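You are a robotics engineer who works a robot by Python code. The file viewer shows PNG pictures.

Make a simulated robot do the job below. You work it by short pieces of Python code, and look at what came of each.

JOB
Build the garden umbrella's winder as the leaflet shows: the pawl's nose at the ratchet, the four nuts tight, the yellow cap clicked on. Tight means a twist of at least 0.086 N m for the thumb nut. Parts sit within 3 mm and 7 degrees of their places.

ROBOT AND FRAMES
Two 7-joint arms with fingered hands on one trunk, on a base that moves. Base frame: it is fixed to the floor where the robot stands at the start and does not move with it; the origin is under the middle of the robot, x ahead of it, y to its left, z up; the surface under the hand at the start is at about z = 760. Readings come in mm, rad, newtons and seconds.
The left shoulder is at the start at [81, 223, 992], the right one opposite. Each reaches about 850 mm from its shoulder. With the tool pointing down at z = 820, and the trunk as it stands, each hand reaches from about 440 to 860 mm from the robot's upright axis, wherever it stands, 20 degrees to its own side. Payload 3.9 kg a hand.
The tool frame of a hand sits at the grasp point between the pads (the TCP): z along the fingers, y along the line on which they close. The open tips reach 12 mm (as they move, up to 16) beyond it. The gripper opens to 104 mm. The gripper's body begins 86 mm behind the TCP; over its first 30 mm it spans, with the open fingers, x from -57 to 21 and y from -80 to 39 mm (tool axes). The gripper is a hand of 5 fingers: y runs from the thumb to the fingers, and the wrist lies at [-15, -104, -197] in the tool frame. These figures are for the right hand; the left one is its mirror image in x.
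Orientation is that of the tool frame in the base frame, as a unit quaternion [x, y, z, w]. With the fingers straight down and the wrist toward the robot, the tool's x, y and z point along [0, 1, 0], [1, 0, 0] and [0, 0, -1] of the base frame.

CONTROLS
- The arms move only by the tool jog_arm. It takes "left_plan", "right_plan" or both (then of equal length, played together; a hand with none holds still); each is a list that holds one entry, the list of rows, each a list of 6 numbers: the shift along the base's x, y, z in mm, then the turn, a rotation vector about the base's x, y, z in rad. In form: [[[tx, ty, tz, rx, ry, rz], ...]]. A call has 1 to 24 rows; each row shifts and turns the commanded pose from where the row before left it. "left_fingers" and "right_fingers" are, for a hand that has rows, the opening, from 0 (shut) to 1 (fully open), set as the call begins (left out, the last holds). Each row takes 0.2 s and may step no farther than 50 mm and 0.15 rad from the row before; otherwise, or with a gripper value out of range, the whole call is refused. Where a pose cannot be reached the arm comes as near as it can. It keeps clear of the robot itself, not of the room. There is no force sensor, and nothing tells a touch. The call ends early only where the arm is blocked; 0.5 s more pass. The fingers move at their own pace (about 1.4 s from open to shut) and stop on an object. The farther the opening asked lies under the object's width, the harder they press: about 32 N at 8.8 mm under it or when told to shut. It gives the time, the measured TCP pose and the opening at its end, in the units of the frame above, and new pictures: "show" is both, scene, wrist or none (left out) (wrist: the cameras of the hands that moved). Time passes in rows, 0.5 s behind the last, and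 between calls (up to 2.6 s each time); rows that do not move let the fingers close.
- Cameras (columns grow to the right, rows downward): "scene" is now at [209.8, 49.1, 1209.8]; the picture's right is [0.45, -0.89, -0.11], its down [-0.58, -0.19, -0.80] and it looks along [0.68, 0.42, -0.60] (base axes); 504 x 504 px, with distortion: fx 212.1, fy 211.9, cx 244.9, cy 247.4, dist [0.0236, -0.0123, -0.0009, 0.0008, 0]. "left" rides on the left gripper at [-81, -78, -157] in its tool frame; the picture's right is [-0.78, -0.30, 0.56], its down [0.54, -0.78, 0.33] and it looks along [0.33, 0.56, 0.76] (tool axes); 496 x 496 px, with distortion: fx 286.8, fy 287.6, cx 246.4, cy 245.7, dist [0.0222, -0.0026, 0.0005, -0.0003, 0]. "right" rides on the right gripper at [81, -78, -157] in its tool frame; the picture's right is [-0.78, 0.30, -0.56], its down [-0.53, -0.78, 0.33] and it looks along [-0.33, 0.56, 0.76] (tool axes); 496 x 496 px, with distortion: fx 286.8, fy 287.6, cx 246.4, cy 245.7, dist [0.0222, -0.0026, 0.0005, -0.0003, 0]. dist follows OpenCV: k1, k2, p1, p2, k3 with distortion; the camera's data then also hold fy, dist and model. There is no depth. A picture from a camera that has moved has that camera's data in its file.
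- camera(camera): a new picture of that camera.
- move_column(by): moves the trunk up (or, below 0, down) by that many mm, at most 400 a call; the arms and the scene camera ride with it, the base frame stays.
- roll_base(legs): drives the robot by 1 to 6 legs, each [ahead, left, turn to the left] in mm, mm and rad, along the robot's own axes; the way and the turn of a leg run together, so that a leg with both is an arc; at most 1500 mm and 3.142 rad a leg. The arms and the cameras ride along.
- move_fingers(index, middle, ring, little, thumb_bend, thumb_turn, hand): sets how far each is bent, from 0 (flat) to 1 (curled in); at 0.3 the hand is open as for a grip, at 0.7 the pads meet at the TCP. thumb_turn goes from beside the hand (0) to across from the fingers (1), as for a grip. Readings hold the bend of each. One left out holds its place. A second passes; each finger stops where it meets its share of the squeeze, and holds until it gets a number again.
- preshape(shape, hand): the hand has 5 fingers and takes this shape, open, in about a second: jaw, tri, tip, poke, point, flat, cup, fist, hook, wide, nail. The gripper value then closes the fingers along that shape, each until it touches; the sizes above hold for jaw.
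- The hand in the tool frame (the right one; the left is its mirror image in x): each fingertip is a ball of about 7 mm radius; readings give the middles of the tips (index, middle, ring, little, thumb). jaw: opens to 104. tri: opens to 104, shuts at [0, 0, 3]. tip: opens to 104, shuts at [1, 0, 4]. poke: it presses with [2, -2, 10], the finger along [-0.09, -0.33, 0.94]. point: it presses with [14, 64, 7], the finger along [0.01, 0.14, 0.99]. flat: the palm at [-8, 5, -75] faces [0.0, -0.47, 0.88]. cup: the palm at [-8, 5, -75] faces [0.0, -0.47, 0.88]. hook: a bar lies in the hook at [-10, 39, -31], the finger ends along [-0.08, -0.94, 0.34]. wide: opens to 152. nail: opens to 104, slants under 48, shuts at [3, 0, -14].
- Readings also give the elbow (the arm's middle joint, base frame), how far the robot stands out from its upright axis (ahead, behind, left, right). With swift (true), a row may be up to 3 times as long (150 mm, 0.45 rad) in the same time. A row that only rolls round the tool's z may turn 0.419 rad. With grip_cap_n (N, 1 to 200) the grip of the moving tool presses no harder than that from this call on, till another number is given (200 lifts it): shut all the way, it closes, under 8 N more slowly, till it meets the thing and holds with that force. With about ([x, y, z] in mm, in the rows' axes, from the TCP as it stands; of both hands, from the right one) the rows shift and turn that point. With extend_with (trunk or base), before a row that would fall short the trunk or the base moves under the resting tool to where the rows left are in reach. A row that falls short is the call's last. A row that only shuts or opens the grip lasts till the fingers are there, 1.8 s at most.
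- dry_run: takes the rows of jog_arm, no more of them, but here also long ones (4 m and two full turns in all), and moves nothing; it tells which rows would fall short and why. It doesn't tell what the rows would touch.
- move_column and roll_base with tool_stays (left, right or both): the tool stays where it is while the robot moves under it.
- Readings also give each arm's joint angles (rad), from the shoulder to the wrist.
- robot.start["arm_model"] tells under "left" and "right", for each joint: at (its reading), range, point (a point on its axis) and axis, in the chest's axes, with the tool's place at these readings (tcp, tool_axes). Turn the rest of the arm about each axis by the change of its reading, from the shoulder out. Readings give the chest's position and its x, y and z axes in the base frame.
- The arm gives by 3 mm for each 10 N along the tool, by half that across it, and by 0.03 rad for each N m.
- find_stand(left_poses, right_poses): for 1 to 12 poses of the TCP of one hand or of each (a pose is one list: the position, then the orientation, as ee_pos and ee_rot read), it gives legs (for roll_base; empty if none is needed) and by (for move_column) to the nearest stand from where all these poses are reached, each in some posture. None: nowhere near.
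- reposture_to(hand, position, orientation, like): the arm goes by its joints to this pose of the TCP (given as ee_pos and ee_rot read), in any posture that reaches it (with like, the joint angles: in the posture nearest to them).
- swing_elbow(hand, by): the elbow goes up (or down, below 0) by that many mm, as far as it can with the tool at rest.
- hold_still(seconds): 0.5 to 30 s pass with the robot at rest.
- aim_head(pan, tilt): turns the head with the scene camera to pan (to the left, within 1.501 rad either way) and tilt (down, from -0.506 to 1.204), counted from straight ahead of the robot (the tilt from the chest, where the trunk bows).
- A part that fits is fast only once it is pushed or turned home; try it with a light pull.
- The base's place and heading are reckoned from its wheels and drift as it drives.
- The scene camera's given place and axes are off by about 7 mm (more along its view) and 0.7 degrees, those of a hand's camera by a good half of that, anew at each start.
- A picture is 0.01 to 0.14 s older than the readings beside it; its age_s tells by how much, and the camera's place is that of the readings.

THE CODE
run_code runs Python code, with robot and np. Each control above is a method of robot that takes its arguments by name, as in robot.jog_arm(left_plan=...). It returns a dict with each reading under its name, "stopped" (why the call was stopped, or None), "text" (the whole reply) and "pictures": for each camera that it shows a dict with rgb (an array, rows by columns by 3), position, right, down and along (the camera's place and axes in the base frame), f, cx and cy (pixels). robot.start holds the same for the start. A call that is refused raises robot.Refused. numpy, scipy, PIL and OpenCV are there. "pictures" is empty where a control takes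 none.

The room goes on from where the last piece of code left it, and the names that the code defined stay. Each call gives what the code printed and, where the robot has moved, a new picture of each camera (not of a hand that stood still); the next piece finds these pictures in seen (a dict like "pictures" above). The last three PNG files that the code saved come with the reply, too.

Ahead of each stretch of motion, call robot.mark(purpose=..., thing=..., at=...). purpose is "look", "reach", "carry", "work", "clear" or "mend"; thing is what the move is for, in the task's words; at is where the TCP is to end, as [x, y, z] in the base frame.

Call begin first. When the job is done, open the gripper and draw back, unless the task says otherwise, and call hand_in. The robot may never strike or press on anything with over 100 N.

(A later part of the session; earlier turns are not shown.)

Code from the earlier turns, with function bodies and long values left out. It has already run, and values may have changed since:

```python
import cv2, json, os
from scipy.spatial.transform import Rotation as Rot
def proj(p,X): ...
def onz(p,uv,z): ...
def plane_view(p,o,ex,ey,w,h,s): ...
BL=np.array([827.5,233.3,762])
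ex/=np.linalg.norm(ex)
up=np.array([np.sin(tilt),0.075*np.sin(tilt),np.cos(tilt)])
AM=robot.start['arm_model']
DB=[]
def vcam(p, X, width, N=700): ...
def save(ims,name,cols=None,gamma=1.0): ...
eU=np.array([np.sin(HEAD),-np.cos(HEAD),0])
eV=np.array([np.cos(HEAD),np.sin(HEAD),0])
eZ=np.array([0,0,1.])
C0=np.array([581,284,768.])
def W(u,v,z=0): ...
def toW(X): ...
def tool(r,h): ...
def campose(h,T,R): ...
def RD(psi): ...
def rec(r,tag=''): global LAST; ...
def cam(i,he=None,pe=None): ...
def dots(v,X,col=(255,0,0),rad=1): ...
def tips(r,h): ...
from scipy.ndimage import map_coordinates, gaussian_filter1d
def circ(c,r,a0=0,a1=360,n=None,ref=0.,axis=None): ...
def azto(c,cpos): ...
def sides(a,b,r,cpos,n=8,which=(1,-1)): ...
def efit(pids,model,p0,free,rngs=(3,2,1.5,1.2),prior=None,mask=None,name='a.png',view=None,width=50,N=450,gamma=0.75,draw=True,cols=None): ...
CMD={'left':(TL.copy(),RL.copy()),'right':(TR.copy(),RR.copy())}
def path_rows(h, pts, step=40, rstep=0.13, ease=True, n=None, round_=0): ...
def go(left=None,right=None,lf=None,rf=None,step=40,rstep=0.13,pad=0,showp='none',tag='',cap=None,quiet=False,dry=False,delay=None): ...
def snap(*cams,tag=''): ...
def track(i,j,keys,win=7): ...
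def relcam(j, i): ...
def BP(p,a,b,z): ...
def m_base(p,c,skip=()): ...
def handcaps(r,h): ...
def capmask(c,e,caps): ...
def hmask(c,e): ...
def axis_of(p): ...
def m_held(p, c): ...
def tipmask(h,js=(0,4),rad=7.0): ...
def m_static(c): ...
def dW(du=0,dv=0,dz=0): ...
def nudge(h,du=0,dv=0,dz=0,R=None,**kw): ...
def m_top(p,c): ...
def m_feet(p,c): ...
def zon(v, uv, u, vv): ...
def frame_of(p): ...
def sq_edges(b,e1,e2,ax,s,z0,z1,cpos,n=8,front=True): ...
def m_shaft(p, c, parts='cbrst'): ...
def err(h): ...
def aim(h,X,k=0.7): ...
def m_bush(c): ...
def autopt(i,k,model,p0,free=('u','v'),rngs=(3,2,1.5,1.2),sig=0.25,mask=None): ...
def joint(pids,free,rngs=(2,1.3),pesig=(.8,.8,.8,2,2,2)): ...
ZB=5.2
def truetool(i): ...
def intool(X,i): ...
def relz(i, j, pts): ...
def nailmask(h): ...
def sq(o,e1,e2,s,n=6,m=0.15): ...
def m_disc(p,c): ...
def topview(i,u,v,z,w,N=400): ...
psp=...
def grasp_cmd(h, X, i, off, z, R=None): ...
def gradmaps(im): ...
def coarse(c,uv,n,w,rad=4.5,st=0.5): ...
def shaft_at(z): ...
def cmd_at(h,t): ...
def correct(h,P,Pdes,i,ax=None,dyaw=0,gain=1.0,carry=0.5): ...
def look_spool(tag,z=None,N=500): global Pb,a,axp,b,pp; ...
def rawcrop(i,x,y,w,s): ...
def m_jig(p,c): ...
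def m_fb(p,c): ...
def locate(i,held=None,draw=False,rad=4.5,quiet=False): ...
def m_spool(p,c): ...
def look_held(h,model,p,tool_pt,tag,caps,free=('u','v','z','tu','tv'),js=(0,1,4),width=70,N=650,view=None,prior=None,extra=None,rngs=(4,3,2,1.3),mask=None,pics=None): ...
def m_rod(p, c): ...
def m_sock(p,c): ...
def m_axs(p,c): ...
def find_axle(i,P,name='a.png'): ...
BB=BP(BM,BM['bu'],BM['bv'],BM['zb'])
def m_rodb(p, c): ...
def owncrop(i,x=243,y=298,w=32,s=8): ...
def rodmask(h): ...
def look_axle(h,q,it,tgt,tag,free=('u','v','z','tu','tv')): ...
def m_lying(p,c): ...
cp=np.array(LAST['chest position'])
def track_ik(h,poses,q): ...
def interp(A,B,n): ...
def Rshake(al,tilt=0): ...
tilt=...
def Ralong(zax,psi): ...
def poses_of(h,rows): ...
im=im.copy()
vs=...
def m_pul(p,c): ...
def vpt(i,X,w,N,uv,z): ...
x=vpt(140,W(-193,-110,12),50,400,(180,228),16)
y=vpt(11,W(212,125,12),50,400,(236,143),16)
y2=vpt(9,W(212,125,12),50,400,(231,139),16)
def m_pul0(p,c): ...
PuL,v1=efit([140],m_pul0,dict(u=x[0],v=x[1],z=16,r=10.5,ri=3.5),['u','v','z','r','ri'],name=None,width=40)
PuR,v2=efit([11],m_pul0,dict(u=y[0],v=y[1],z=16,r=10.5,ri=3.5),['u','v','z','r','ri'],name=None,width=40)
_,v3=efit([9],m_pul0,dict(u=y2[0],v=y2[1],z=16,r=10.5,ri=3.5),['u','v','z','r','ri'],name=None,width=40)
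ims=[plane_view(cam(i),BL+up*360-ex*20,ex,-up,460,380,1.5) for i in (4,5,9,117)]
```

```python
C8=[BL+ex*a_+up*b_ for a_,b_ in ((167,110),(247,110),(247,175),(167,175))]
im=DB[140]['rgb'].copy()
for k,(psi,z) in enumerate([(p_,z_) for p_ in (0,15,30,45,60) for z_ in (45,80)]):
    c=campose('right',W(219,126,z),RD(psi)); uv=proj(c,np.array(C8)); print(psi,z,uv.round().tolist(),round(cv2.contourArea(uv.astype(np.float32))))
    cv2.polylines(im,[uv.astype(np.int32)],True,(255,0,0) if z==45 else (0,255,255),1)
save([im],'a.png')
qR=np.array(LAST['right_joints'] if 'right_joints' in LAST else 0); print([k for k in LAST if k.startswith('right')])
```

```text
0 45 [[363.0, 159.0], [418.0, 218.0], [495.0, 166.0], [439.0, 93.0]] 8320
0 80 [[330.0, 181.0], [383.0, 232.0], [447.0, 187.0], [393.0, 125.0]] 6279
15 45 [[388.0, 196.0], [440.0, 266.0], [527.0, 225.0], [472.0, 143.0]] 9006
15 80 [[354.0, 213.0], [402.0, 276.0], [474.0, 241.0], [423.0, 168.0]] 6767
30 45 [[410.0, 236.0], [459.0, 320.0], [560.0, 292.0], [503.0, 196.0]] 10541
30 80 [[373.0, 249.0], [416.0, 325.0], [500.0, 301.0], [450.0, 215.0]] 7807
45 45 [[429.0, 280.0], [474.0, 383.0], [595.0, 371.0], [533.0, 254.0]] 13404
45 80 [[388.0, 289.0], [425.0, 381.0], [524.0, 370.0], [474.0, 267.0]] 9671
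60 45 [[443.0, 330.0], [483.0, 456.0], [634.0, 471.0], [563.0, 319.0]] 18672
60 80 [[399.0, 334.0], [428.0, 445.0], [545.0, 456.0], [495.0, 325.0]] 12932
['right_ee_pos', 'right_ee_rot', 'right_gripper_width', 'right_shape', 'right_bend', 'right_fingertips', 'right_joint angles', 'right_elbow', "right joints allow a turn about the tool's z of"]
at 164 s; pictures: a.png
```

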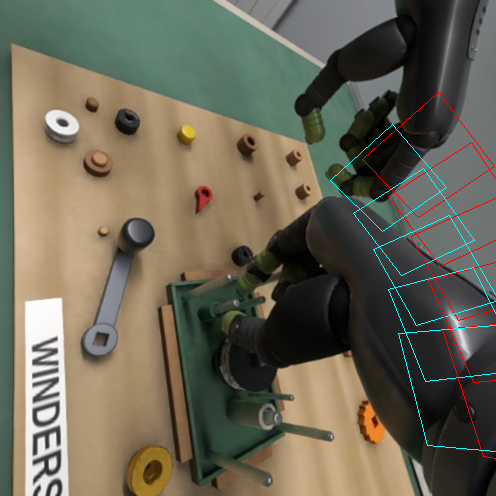

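```python
def m_cyl0(p,c):
    o=W(p['u'],p['v'],p['z']); a=azto(o,c['position'])
    return [circ(o,p['r'],100,260,ref=a,n=16),circ(W(p['u'],p['v'],ZB),p['r'],-70,70,ref=a,n=14)]+sides(W(p['u'],p['v'],ZB),o,p['r'],c['position'],3)
pd_,v1=efit([140],m_cyl0,dict(u=-161.5,v=-91,z=10.5,r=9.8),['u','v','z','r'],name=None,width=40)
pg_,v2=efit([140],m_cyl0,dict(u=-214,v=-92,z=13,r=4),['u','v','z','r'],name=None,width=40)
save(v1+v2,'a.png')
def Q(h): return np.array(LAST[h+'_joint angles'])
def chk(h,pts,step=40,rstep=0.13):
    rows,end=path_rows(h,pts,step,rstep); T,R=CMD[h]; P=[]
    for r_ in rows: T=T+r_[:3]; R=Rot.from_rotvec(r_[3:]).as_matrix()@R; P.append((T,R))
    qs=track_ik(h,P,Q(h)); 
    if qs is None: print(h,'fails'); return
    lo,hi=np.array(AM[h]['range']).T; print(h,len(rows),'rows; end q',qs[-1].round(2),'margin',np.minimum(qs-lo,hi-qs).min(0).round(2))
for psi in (10,-115): chk('left',[(W(-185,-114,60),RD(psi)),(W(-185,-114,17),None)])
chk('right',[(W(-37,-20,125),None),(W(219,126,60),RD(-3)),(W(219,126,17),None)])
print(LAST['chest'] if 'chest' in LAST else [k for k in LAST], cp)
```

```text
u=-161.38(0.15) v=-91.18(0.09) z=12.59(0.39) r=9.55(0.10) | med res px 0.09
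u=-215.79(0.14) v=-91.66(0.07) z=11.94(0.29) r=4.21(0.08) | med res px 0.10
left 13 rows; end q [ 1.42  0.91 -1.15  2.33  0.8  -1.73  1.4 ] margin [1.37 1.04 1.42 0.18 1.34 0.19 1.6 ]
left 9 rows; end q [ 1.35  0.82 -0.91  1.68  1.9  -1.66 -1.17] margin [1.37 1.01 1.61 0.83 0.91 0.28 1.83]
right 12 rows; end q [ 1.67  0.61 -1.33  1.31  0.96 -1.21  0.78] margin [1.16 0.75 1.24 0.9  1.51 0.73 2.22]
['stopped', 'text', 't', 'left_ee_pos', 'left_ee_rot', 'left_gripper_width', 'left_shape', 'left_bend', 'left_fingertips', 'left_joint angles', 'left_elbow', 'right_ee_pos', 'right_ee_rot', 'right_gripper_width', 'right_shape', 'right_bend', 'right_fingertips', 'right_joint angles', 'right_elbow', "right joints allow a turn about the tool's z of", 'trunk travel left (down, up)', 'robot x, y, heading', 'stands out', 'chest position', 'chest axes', 'head pan, tilt', 'pictures'] [ 47.  206.  999.8]
at 164 s; pictures: a.png
```

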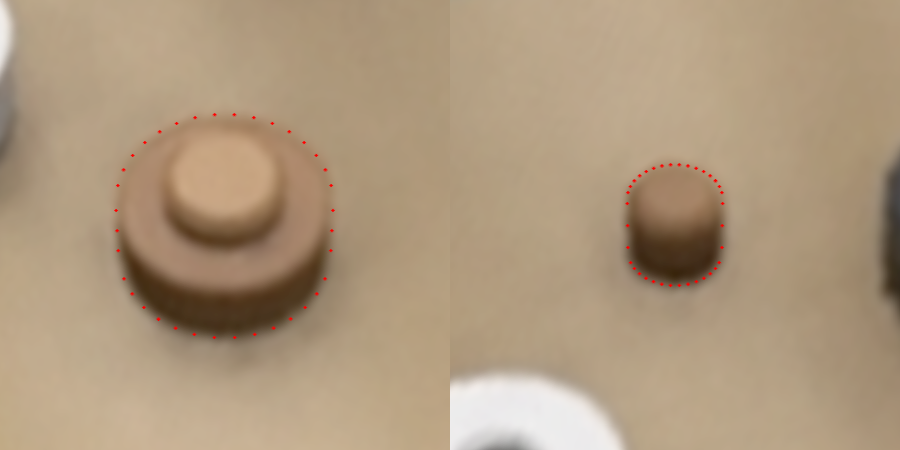

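```python
r=go(right=[(CMD['right'][0]+dW(0,0,20),None),(CMD['right'][0]+dW(0,0,62),None)],step=[12,30],quiet=True) if False else None
robot.mark(purpose='reach',thing='the two pulleys',at=list(W(219,126,50).round()))
r=go(right=[(CMD['right'][0]+dW(0,0,16),None),(CMD['right'][0]+dW(0,0,64),None),(W(100,45,125),RD(25)),(W(219,126,50),RD(-3))],
     left=[(W(-185.3,-113.7,52),RD(-110))],step={'right':[16,25,45,40],'left':22},delay={'left':2})
rec(robot.preshape(shape='tri',hand='right')); rec(robot.preshape(shape='tri',hand='left'))
a,b=snap('left','right',tag='pre pulleys')
im=plane_view(cam(b),BL+up*205+ex*75,ex,-up,260,190,5); save([im],'b.png')
```

```text
left t 167.7 W [-183.9 -112.7   53.6] psi -109.7 tilt 0.4 w 20.5 q [1.415, 0.838, -0.904, 1.716, 1.93, -1.649, -1.035] stopped None
   err(meas-cmd) uvz [1.4 1.  1.6] rot mrad [-6.  3.  5.] tips [[-3.1, 18.1, -13.2], [8.1, -4.8, -46.8], [-1.9, -17.9, -14.5]]
right t 167.7 W [219.3 125.4  51.8] psi -2.9 tilt 0.1 w 12.9 q [1.719, 0.621, -1.307, 1.323, 1.002, -1.258, 0.761] stopped None
   err(meas-cmd) uvz [ 0.3 -0.6  1.8] rot mrad [ 1. -1.  1.] tips [[0.9, 14.0, 3.6], [-8.5, -4.0, -47.8], [0.8, -14.3, 3.2]]
pic 141 left pre pulleys
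pic 142 right pre pulleys
at 170 s; pictures: scene, right, left, b.png
```

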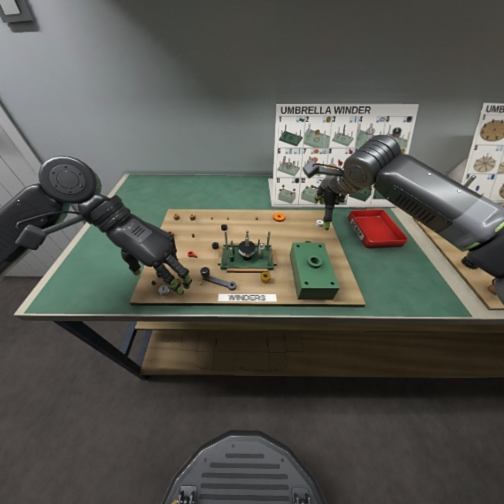

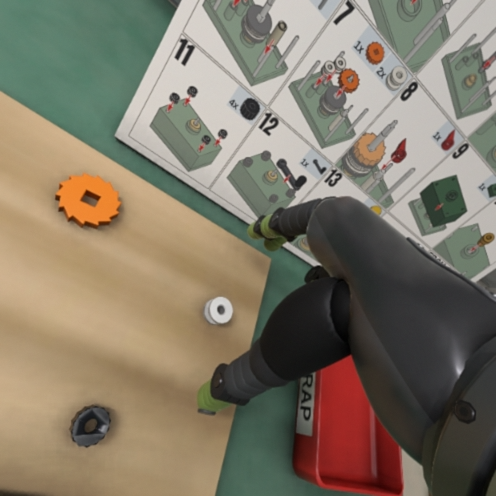

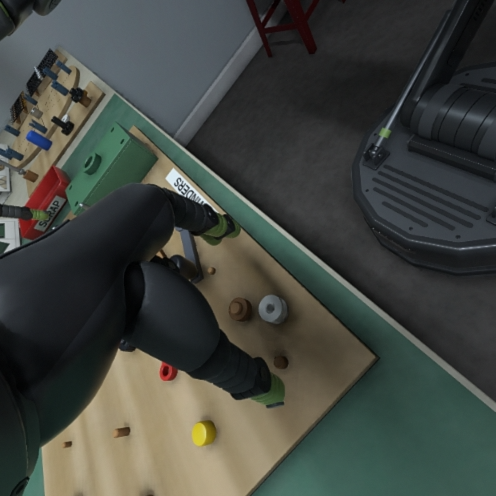

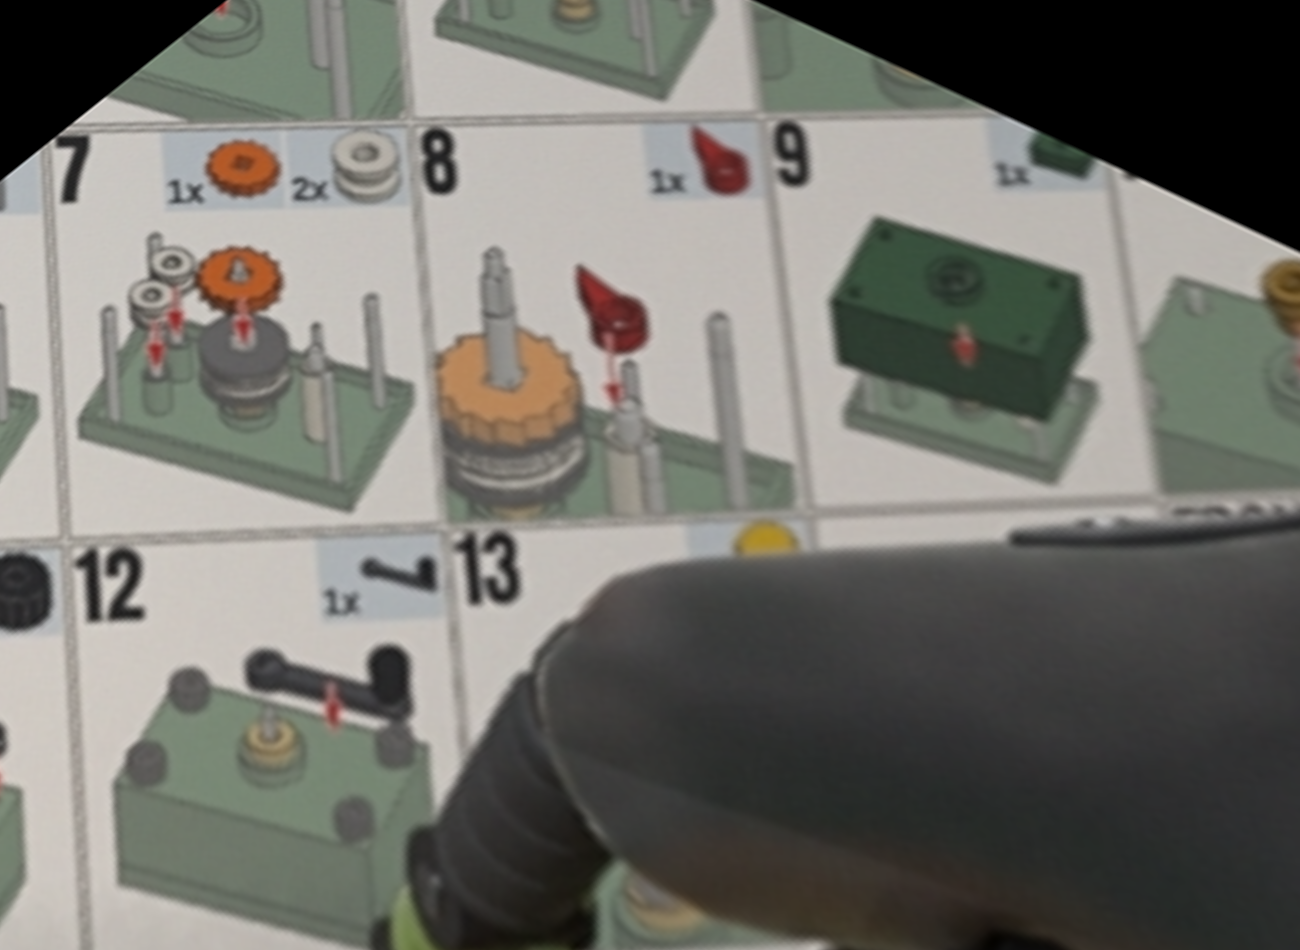

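```python
LB=b
def pv2px(pts,i=LB):
    pts=np.array(pts,float); X=BL+up*205+ex*75+pts[:,:1]/5*ex-pts[:,1:]/5*up; return X
def cellview(corn,N=1000):
    H=cv2.getPerspectiveTransform(np.float32([[0,0],[N,0],[N,N],[0,N]]),np.float32(corn))
    u,w=np.meshgrid(np.arange(N),np.arange(N)); g=cv2.perspectiveTransform(np.float32(np.c_[u.ravel(),w.ravel()])[None],H)[0]
    uv=proj(cam(LB),pv2px(g)).astype(np.float32)
    return cv2.remap(DB[LB]['rgb'],uv[:,0].reshape(N,N),uv[:,1].reshape(N,N),cv2.INTER_LANCZOS4)
c8=cellview([(410,122),(762,114),(808,506),(443,525)]); c7=cellview([(47,129),(410,122),(443,525),(67,543)])
def grid(im,s=100):
    im=im.copy()
    for k in range(0,im.shape[0],s):
        for m in range(0,im.shape[1],s): cv2.drawMarker(im,(m,k),(0,0,255),cv2.MARKER_CROSS,6,1)
    return im
save([grid(c8)],'a.png'); save([grid(c7)],'b.png')
```

```text
at 170 s; pictures: a.png, b.png
```

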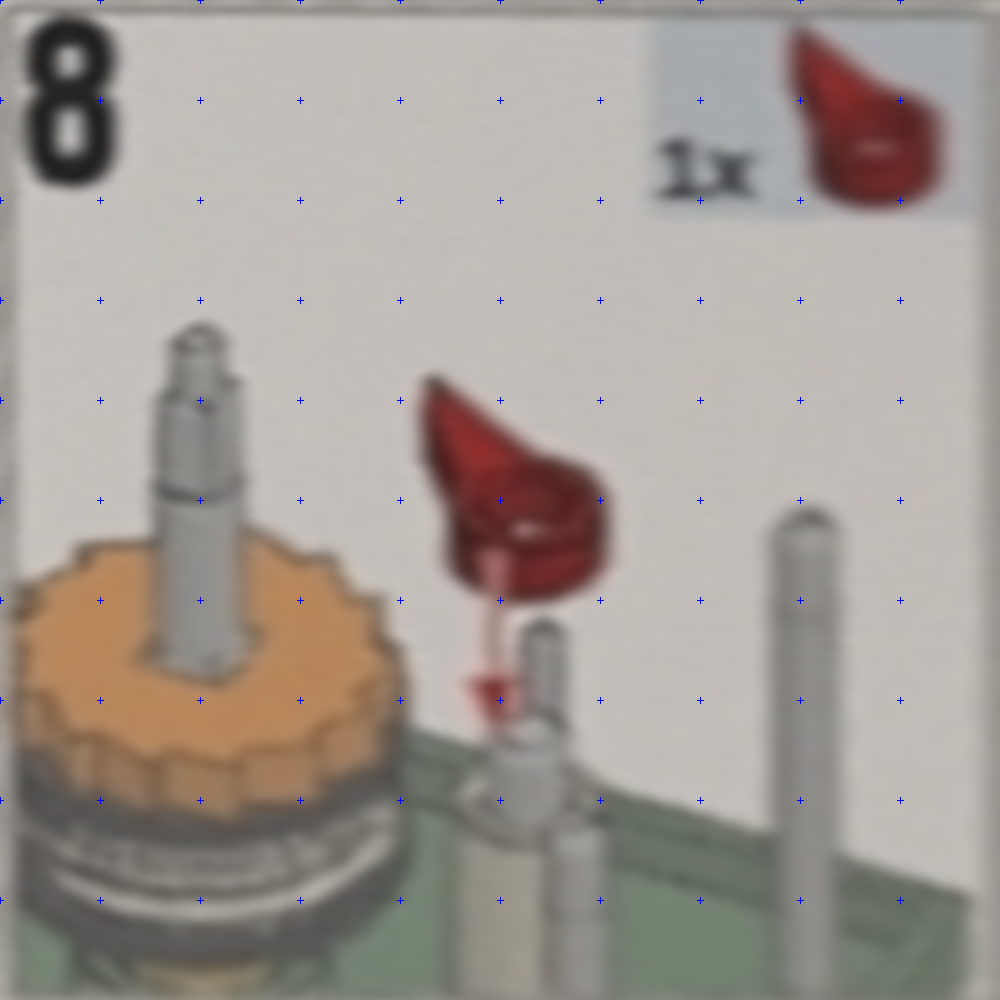

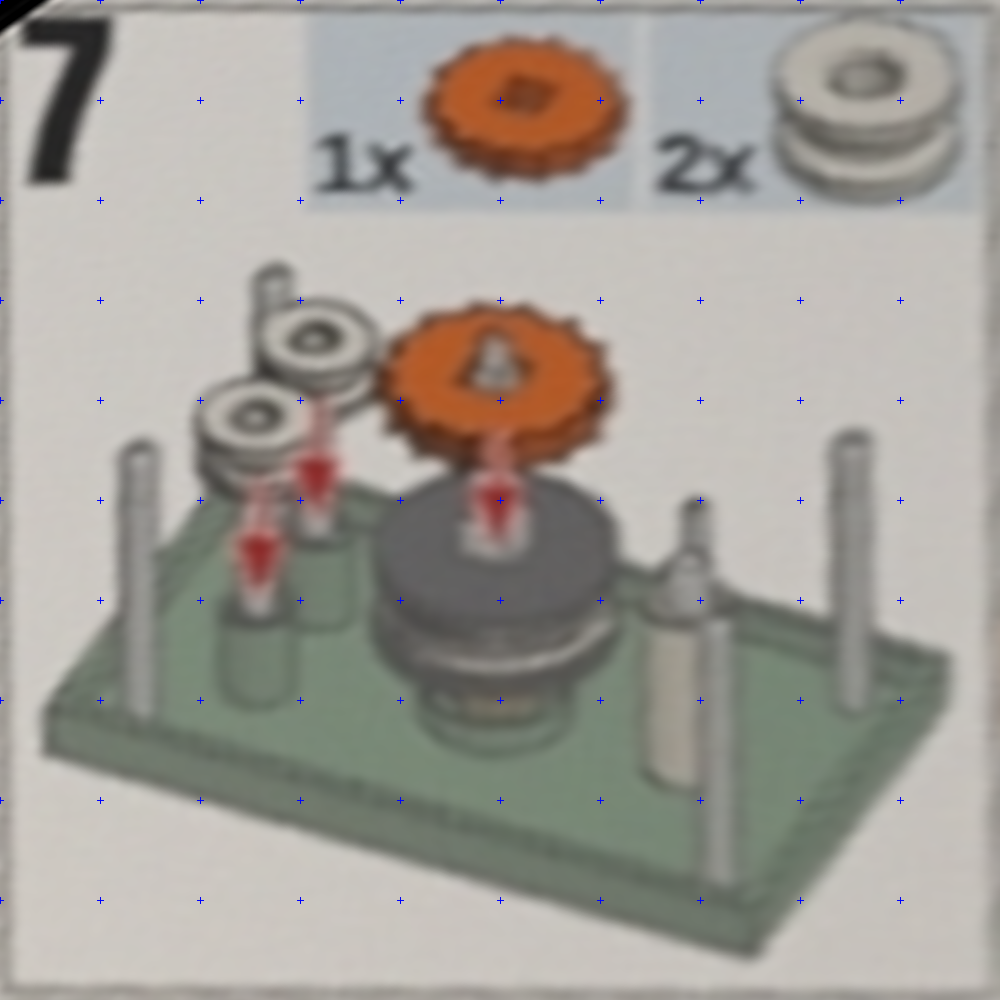

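```python
PuL2,v1=efit([141],m_pul0,dict(PuL,z=17.0,r=10.0,ri=3.5),['u','v'],rngs=(8,5,3,2,1.5),name=None,width=40)
PuL3,_=efit([141],m_pul0,PuL2,['u','v','r','ri'],name=None,width=40)
PuR2,v2=efit([142],m_pul0,dict(PuR,z=17.0,r=10.0,ri=3.5),['u','v'],rngs=(8,5,3,2,1.5),name=None,width=40)
PuR3,_=efit([142],m_pul0,PuR2,['u','v','r','ri'],name=None,width=40)
save(v1+v2,'a.png')
for i in (141,142): print(toW(truetool(i)[0]).round(1))
```

```text
u=-187.05(0.06) v=-113.03(0.06) | med res px 0.21
u=-187.01(0.05) v=-113.03(0.06) r=10.01(0.04) ri=3.99(0.09) | med res px 0.12
u=221.76(0.06) v=126.40(0.06) | med res px 0.14
u=221.72(0.07) v=126.34(0.07) r=9.99(0.05) ri=3.26(0.14) | med res px 0.18
[-183.9 -112.7   53.7]
[219.5 125.4  52. ]
at 170 s; pictures: a.png
```

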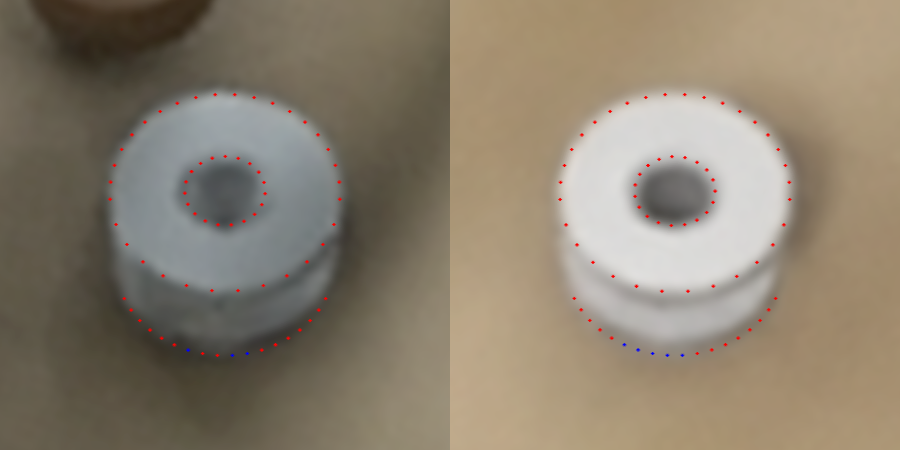

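```python
TL_=CMD['left'][0]+dW(-187.05+183.9,-113.03+112.7,0)+0.3*RD(-110)[:,1]; TL_[2]=C0[2]+16.5
TR_=CMD['right'][0]+dW(221.74-219.5,126.37-125.4,0)+0.3*RD(-3)[:,1]; TR_[2]=C0[2]+16.5
robot.mark(purpose='reach',thing='the two pulleys',at=list(TL_.round()))
r=go(left=[(TL_+dW(0,0,17),None),(TL_,None)],right=[(TR_+dW(0,0,17),None),(TR_,None)],lf=0.31,rf=0.33,step=[5,6],cap=10)
a,b=snap('left','right',tag='pulleys between')
vs=[]
for i,h,p_ in ((a,'left',PuL2),(b,'right',PuR2)):
    q,v=efit([i],m_pul0,p_,['u','v'],mask=tipmask(h,(0,1,4)),rngs=(5,3,2,1.5),name=None,width=80,N=600); print(h,'in tool',intool(W(q['u'],q['v'],q['z']),i).round(1)); vs+=v
save(vs,'a.png')
```

```text
left t 171.9 W [-187.9 -111.5   18.5] psi -109.7 tilt 0.4 w 31.7 q [1.342, 0.852, -0.916, 1.716, 1.888, -1.606, -1.094] stopped None
   err(meas-cmd) uvz [0.3 2.7 2. ] rot mrad [-6.  3.  5.] tips [[-8.4, 21.0, 3.8], [9.2, 23.4, 3.8], [0.3, -22.4, 2.8]]
right t 171.9 W [221.3 126.8  18.7] psi -2.9 tilt 0.1 w 34.4 q [1.677, 0.627, -1.344, 1.314, 0.979, -1.189, 0.78] stopped None
   err(meas-cmd) uvz [-0.  -0.5  2.2] rot mrad [ 1. -1.  1.] tips [[7.3, 21.9, 3.3], [-9.1, 23.5, 2.7], [-0.6, -21.2, 2.1]]
pic 143 left pulleys between
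pic 144 right pulleys between
u=-186.72(0.06) v=-112.04(0.07) | med res px 0.17
left in tool [-0.1  1.3  1.5]
u=220.88(0.06) v=125.66(0.06) | med res px 0.18
right in tool [ 0.3 -1.1  1.7]
at 172 s; pictures: scene, right, left, a.png
```

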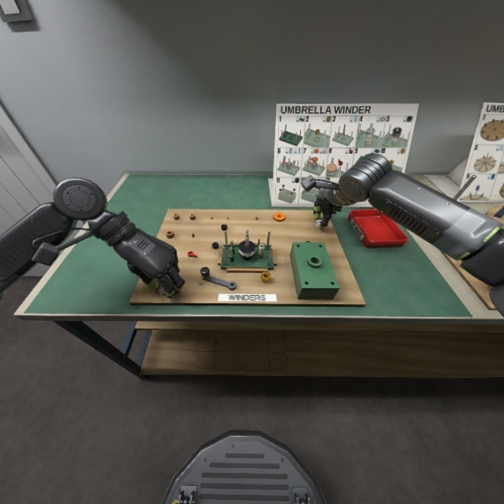

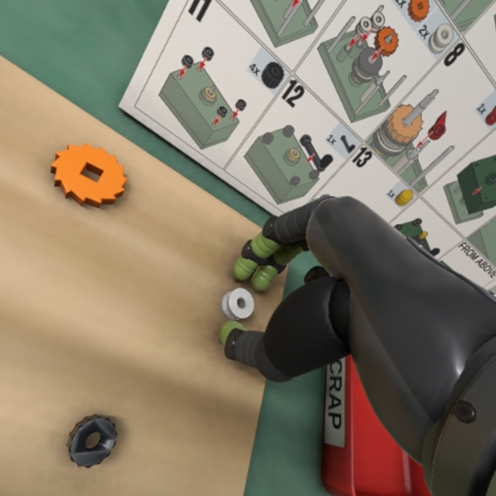

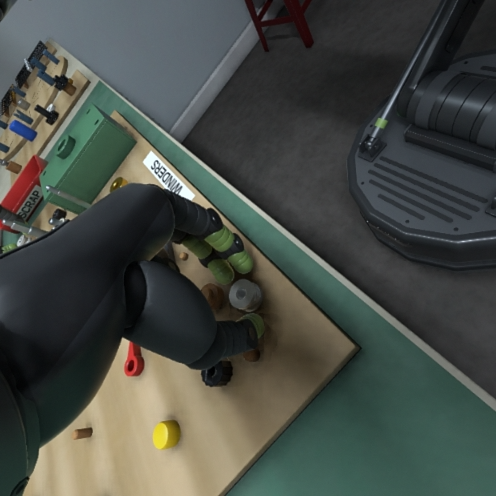

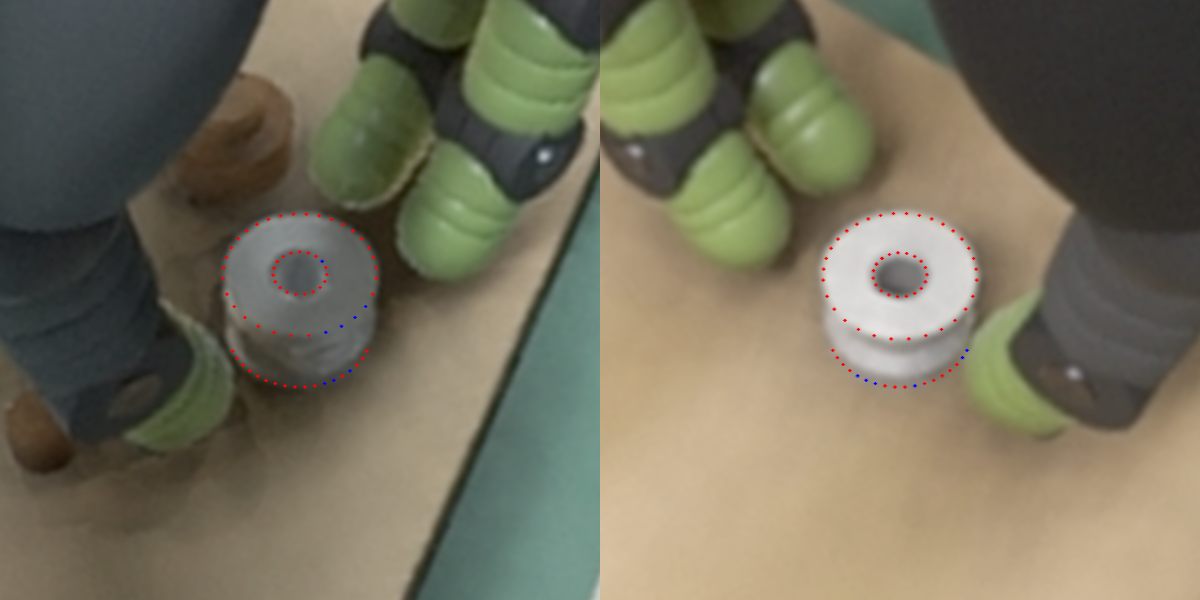

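```python
r=go(left=[(CMD['left'][0]+dW(0,0,-1.5),None)],right=[(CMD['right'][0]+dW(0,0,-1.7),None)],lf=0,rf=0,cap=10,pad=4)
a,b=snap('left','right',tag='pulleys gripped')
vs=[]
for i,h,p_ in ((a,'left',PuL2),(b,'right',PuR2)):
    q,v=efit([i],m_pul0,p_,['u','v'],mask=tipmask(h,(0,1,4)),rngs=(5,3,2,1.5),name=None,width=70,N=600); print(h,'in tool',intool(W(q['u'],q['v'],q['z']),i).round(1)); vs+=v
save(vs,'a.png')
```

```text
left t 173.5 W [-186.9 -113.1   17.6] psi -109.7 tilt 0.4 w 10.0 q [1.34, 0.85, -0.916, 1.712, 1.887, -1.606, -1.096] stopped None
   err(meas-cmd) uvz [1.3 1.  2.6] rot mrad [-6.  3.  5.] tips [[-8.8, 11.8, 3.0], [8.7, 14.1, 3.7], [-0.1, -13.8, 2.8]]
right t 173.5 W [220.3 126.8  16.5] psi -2.9 tilt 0.0 w 12.1 q [1.674, 0.627, -1.344, 1.311, 0.979, -1.187, 0.778] stopped None
   err(meas-cmd) uvz [-0.9 -0.5  1.7] rot mrad [0. 0. 1.] tips [[8.6, 12.2, 5.0], [-9.6, 11.9, 3.8], [0.0, -16.8, 3.1]]
pic 145 left pulleys gripped
pic 146 right pulleys gripped
u=-185.09(0.17) v=-112.39(0.08) | med res px 0.15
left in tool [1.3 1.5 0.6]
u=219.44(0.07) v=125.19(0.09) | med res px 0.20
right in tool [ 0.8 -1.6 -0.5]
at 173 s; pictures: scene, right, left, a.png
```

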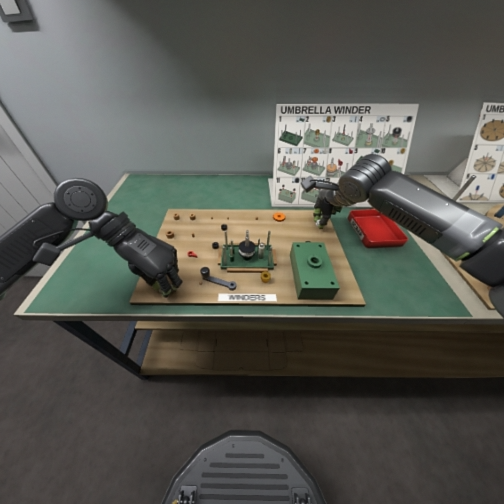

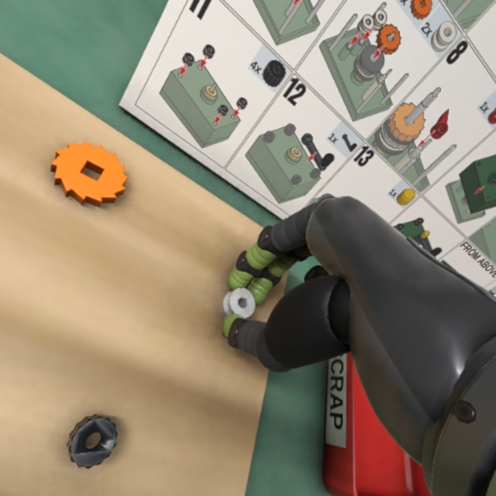

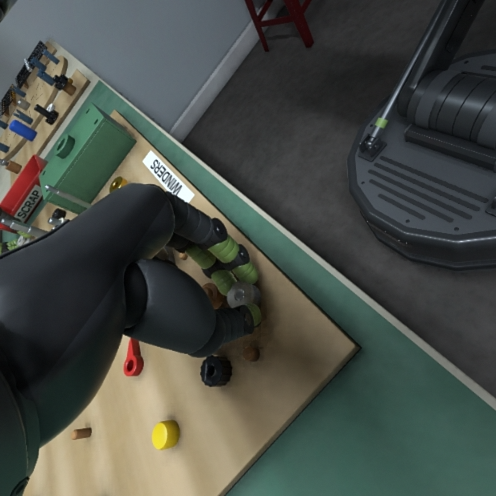

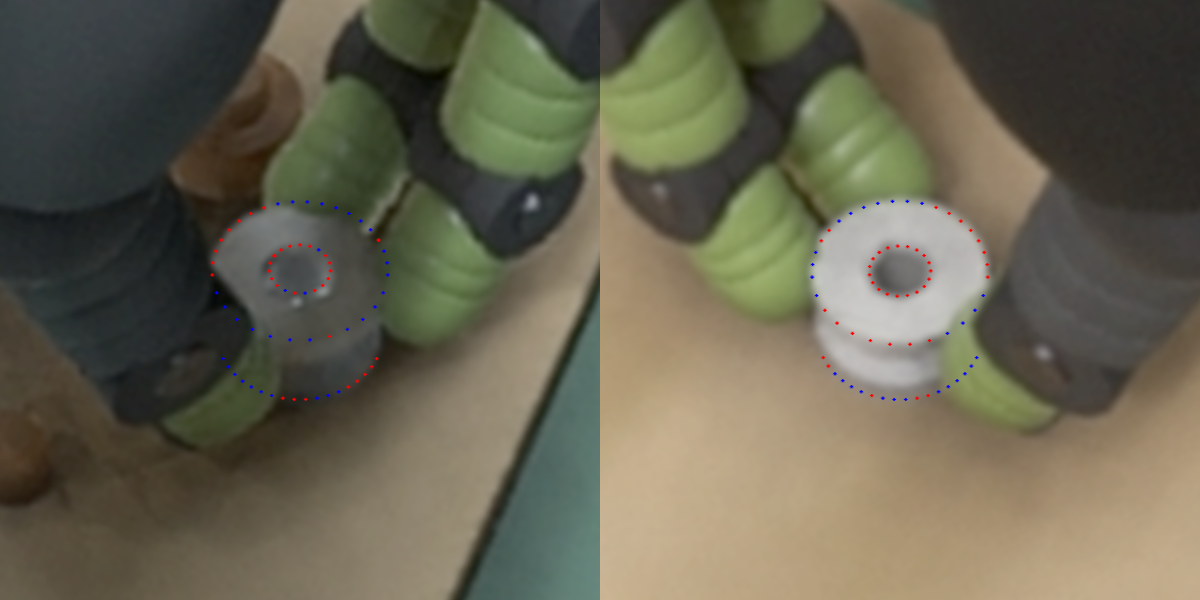

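```python
AXT=26.7
TL_=BB+dW(0,0,AXT+20)-RD(-43)@np.array([0.6,0.7,0])+dW(-1,-0.5,-1.5)
robot.mark(purpose='carry',thing='the left pulley',at=list(TL_.round()))
l0=CMD['left'][0]; r0=CMD['right'][0]
Lp=[(l0+dW(0,0,12),None),(l0+dW(5,5,50),RD(-104)),(W(-110,-50,102),RD(-72)),(np.r_[TL_[:2],C0[2]+100],RD(-43)),(TL_,None)]
Rp=[(r0+dW(0,0,12),None),(r0+dW(-5,-3,45),RD(3)),(W(146,91,102),RD(68))]
r=go(left=Lp,right=Rp,step={'left':[8,25,35,30,10],'right':[8,25,30]})
PULC=[([0,0,2],[0,0,10],11)]
def m_pulh(p,c):
    # held pulley, given by the middle of its bottom face
    ax=axis_of(p); b=W(p['u'],p['v'],p['z']); o=b+ax*p['h']; a=azto(o,c['position'])
    return [circ(o,p['r'],85,275,ref=a,n=20,axis=ax),circ(o,p['r'],-70,70,ref=a,n=12,axis=ax),circ(o,p['ri'],n=20,axis=ax),circ(b,p['r'],-65,65,ref=a,n=18,axis=ax)]
qp,itp,own=look_held('left',m_pulh,dict(h=11.7,r=10,ri=3.6,tu=0,tv=0),[0.8,0.8,11.5],'pulley L over axle',PULC,extra=circ(BB+dW(0,0,AXT),2.95),width=70,N=650)
```

```text
left t 177.2 W [-35.7   2.1  76.8] psi -43.0 tilt 0.3 w 10.1 q [1.618, 0.503, -1.119, 1.672, 1.201, -1.326, 0.339] stopped None
   err(meas-cmd) uvz [2.4 2.  1.8] rot mrad [2. 5. 0.] tips [[-8.8, 11.8, 3.0], [8.7, 14.1, 3.7], [-1.4, -13.4, 3.3]]
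right t 177.2 W [145.8  91.6 102.1] psi 68.1 tilt 0.2 w 11.1 q [1.758, 0.473, -1.112, 0.988, 1.698, -1.395, -0.703] stopped None
   err(meas-cmd) uvz [-0.2  0.6  0.1] rot mrad [2. 2. 1.] tips [[8.6, 12.2, 5.0], [-8.5, 10.9, 3.0], [0.8, -15.0, 3.2]]
pic 147 left pulley L over axle
pic 148 right pulley L over axle
locate 147 left [ 0.2  1.  -0.3  1.8  0.5  1.2] n 322 score 0.62 med px 0.16
locate 148 right [-0.  -0.1  0.8 -1.7  2.4  0.5] n 274 score 0.54 med px 0.23
u=-37.89(0.16) v=2.78(0.20) z=63.90(0.11) tu=4.75(0.83) tv=4.35(0.97) | med res px 0.19
guess [-36.7   3.6  65. ] in tool [ 1.1 -0.6 12.6] true-cmd [1.5 2.4 1.5]
at 177 s; pictures: scene, right, left, a.png
```

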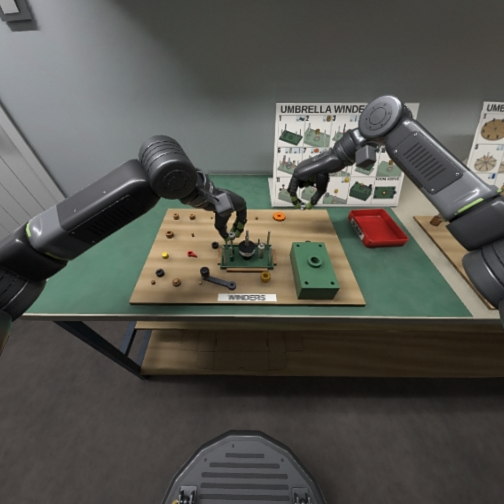

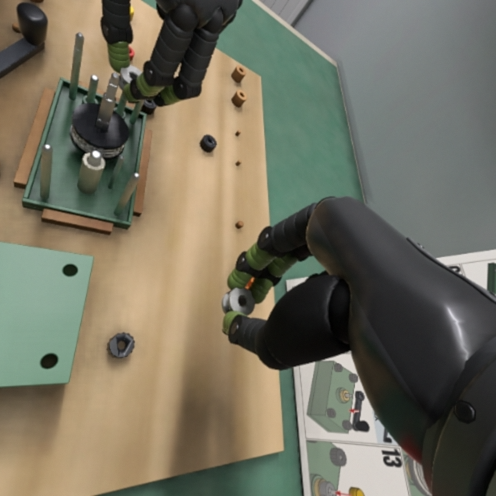

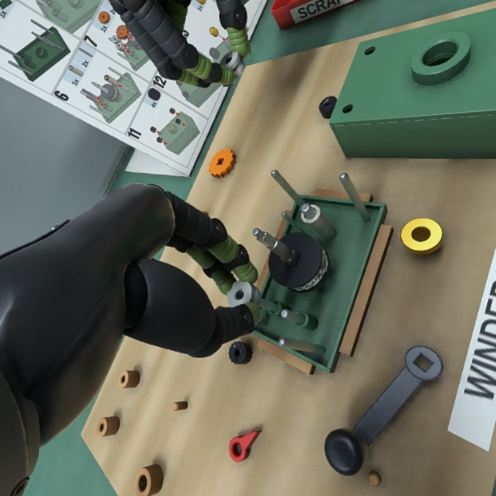

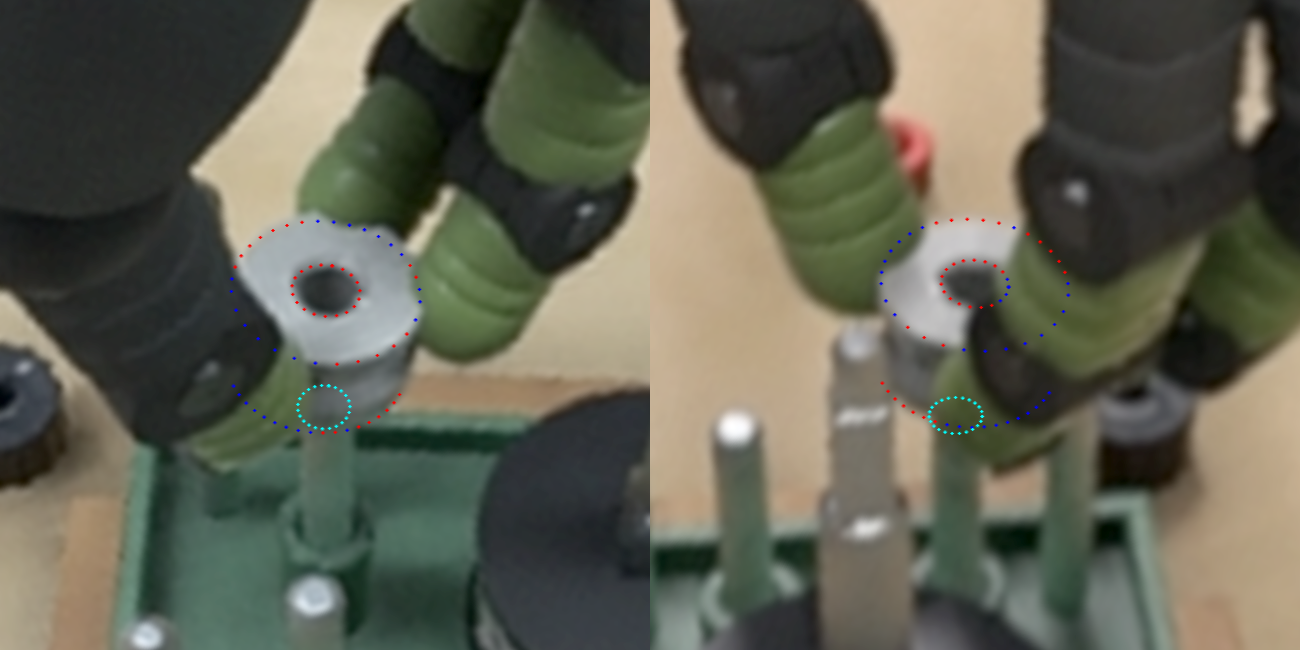

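```python
def greenmask(c,e,rad=1.6):
    im=c['rgb'].astype(float); g=(im[...,1]-im[...,2])/(im.sum(2)/3+1); w=np.ones(len(e))
    for o in ((0,0),(rad,0),(-rad,0),(0,rad),(0,-rad)):
        w*=map_coordinates(g,[e[:,1]+o[1],e[:,0]+o[0]],order=1,mode='nearest')<9
    return w
def front_mask(h,rad=6.3):
    # only fingertips that stand between the camera and the point hide it
    def m(c,e):
        tp=tips(c['read'],h); T,R=tool(c['read'],h); caps=[]
        for j in (0,1,4):
            if np.linalg.norm(tp[j]-c['position'])<np.linalg.norm(T+R@[0,0,3]-c['position'])+1: caps.append((tp[j],tp[j]+R@[0,12 if j<4 else -9,-14],rad+(1.2 if j==4 else 0.5)))
        return capmask(c,e,caps) if caps else np.ones(len(e))
    return m
def m_pulh(p,c):
    ax=axis_of(p); b=W(p['u'],p['v'],p['z']); o=b+ax*p['h']; a=azto(o,c['position'])
    return [circ(o,p['r'],85,275,ref=a,n=30,axis=ax),circ(o,p['r'],-70,70,ref=a,n=20,axis=ax),circ(o-ax*0.6,p['ri'],n=20,axis=ax),circ(b,p['r'],-70,70,ref=a,n=24,axis=ax)]
q2,vs=efit([147,148],m_pulh,dict(qp,ri=3.4),['u','v','z','tu','tv','ri'],mask=front_mask('left'),rngs=(2,1.5,1.2),width=36,N=650,name='a.png')
q3,vs=efit([147],m_pulh,q2,['u','v','tu','tv'],mask=front_mask('left'),rngs=(2,1.5,1.2),draw=False)
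```

```text
u=-37.15(0.12) v=3.39(0.13) z=64.46(0.10) tu=2.58(0.67) tv=0.81(0.70) ri=3.34(0.06) | med res px 0.13
u=-37.19(0.16) v=3.35(0.16) tu=2.70(0.95) tv=1.20(0.73) | med res px 0.12
at 177 s; pictures: a.png
```

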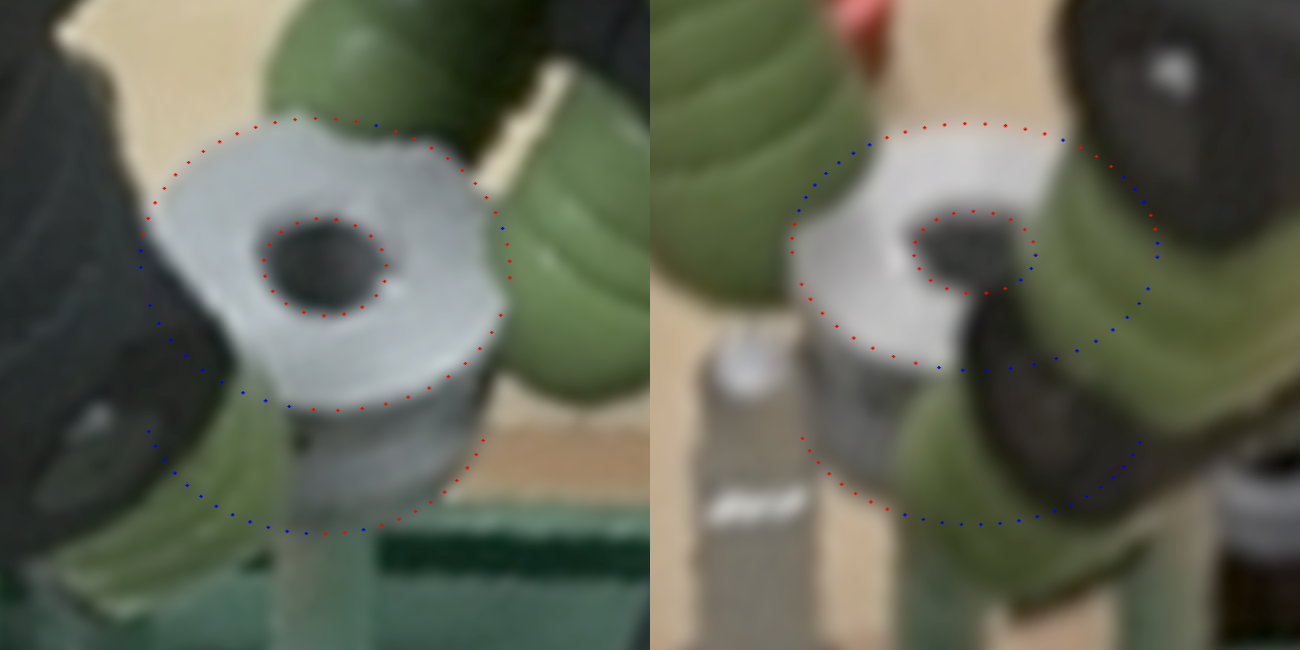

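```python
qp=dict(q2,tu=3.3,tv=1.1,u=-37.3,v=3.3)
P_=W(qp['u'],qp['v'],qp['z']); itp=intool(P_,147)
cm=correct('left',P_,BB+dW(0,0,AXT+1.5),147,ax=axis_of(qp),carry=0.85)
r=go(left=[cm],step=4,pad=1)
def look_pul(h,q,it,tgt,tag,free=('u','v','z','tu','tv')):
    a,b=snap('left','right',tag=tag); own=a if h=='left' else b
    for i in (a,b): locate(i,(h,PULC))
    T,R=truetool(own); X=toW(T+R@it)
    q,vs=efit([a,b],m_pulh,dict(q,u=X[0],v=X[1],z=X[2]),list(free),mask=front_mask(h),rngs=(3,2,1.5,1.2),width=45,N=650,name=None,prior=dict(tu=(q['tu'],1.5),tv=(q['tv'],1.5)))
    for v in vs:
        dots(v,circ(tgt+dW(0,0,AXT),2.95),(0,255,255)); dots(v,np.vstack(sides(tgt,tgt+dW(0,0,AXT),2.95,v['position'],14)),(0,255,255))
    save(vs,'a.png'); print('guess',X.round(2),'target',toW(tgt).round(2),'true-cmd',toW(C0+T-CMD[h][0]).round(1))
    return q,own
qp,own=look_pul('left',dict(qp,tu=0,tv=0),itp,BB,'pulley L at axle')
```

```text
left t 178.2 W [-37.2   0.6  70.7] psi -42.8 tilt 3.3 w 10.1 q [1.571, 0.538, -1.098, 1.716, 1.185, -1.264, 0.349] stopped None
   err(meas-cmd) uvz [1.1 2.1 1.9] rot mrad [1. 4. 3.] tips [[-8.8, 11.8, 3.0], [8.7, 14.1, 3.7], [-1.4, -13.4, 3.3]]
pic 149 left pulley L at axle
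pic 150 right pulley L at axle
locate 149 left [-0.3 -0.7 -0.4  1.8  0.2 -0.1] n 303 score 0.66 med px 0.15
locate 150 right [-0.1 -0.1  0.9 -1.8  2.8  1.6] n 269 score 0.57 med px 0.20
u=-36.39(0.13) v=1.40(0.13) z=58.08(0.10) tu=-0.39(0.63) tv=0.02(0.53) | med res px 0.10
guess [-36.54   1.23  58.22] target [-37.06   1.53  29.81] true-cmd [1.8 1.7 1.5]
at 178 s; pictures: scene, left, a.png
```

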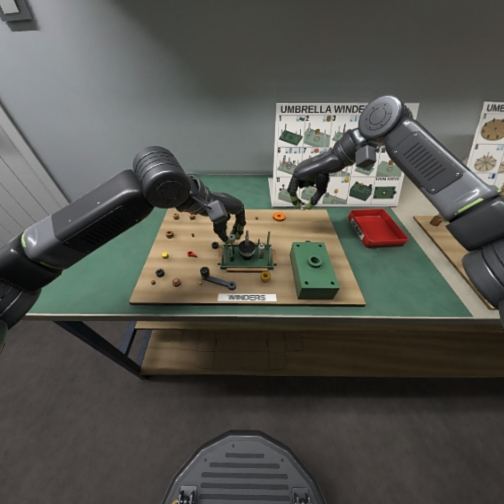

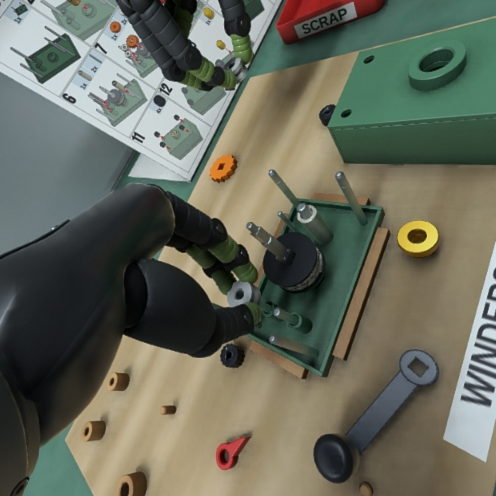

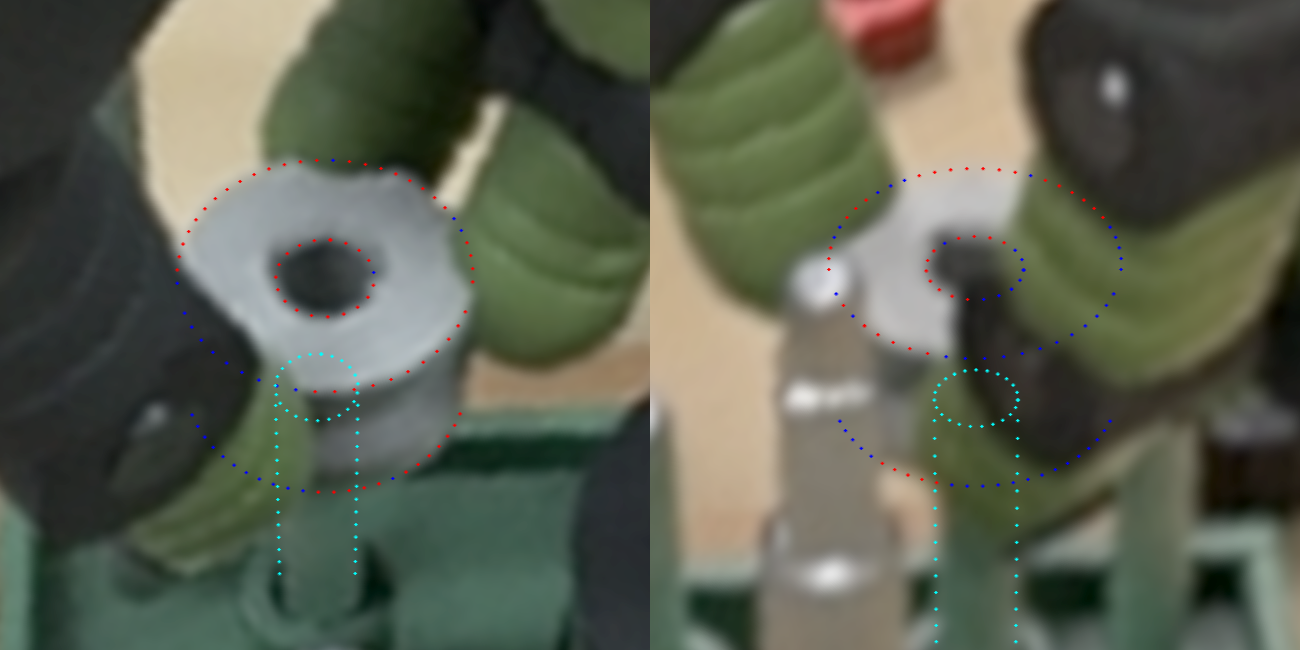

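```python
l0=CMD['left'][0]
robot.mark(purpose='work',thing='the left pulley',at=list((l0+dW(-0.6,0.1,-9)).round()))
r=go(left=[(l0+dW(-0.6,0.1,-1.2),None),(l0+dW(-0.6,0.1,-9),None)],step=[3,3])
qp,own=look_pul('left',qp,itp,BB,'pulley L on axle')
```

```text
left t 179.5 W [-36.3   0.9  62.6] psi -42.9 tilt 3.4 w 10.1 q [1.553, 0.541, -1.105, 1.719, 1.171, -1.25, 0.347] stopped None
   err(meas-cmd) uvz [2.6 2.3 2.8] rot mrad [-1.  3.  1.] tips [[-8.8, 11.8, 3.0], [8.7, 14.1, 3.7], [-1.4, -13.4, 3.3]]
pic 151 left pulley L on axle
pic 152 right pulley L on axle
locate 151 left [-0.6  0.5 -1.5  2.8  0.4  1. ] n 282 score 0.61 med px 0.19
locate 152 right [-0.1 -0.1  0.9 -1.4  2.3  1.8] n 251 score 0.57 med px 0.20
u=-36.71(0.12) v=1.62(0.13) z=48.89(0.11) tu=-0.76(0.65) tv=0.03(0.56) | med res px 0.12
guess [-36.9    1.45  49.01] target [-37.06   1.53  29.81] true-cmd [2.  1.8 1.3]
at 180 s; pictures: scene, left, a.png
```

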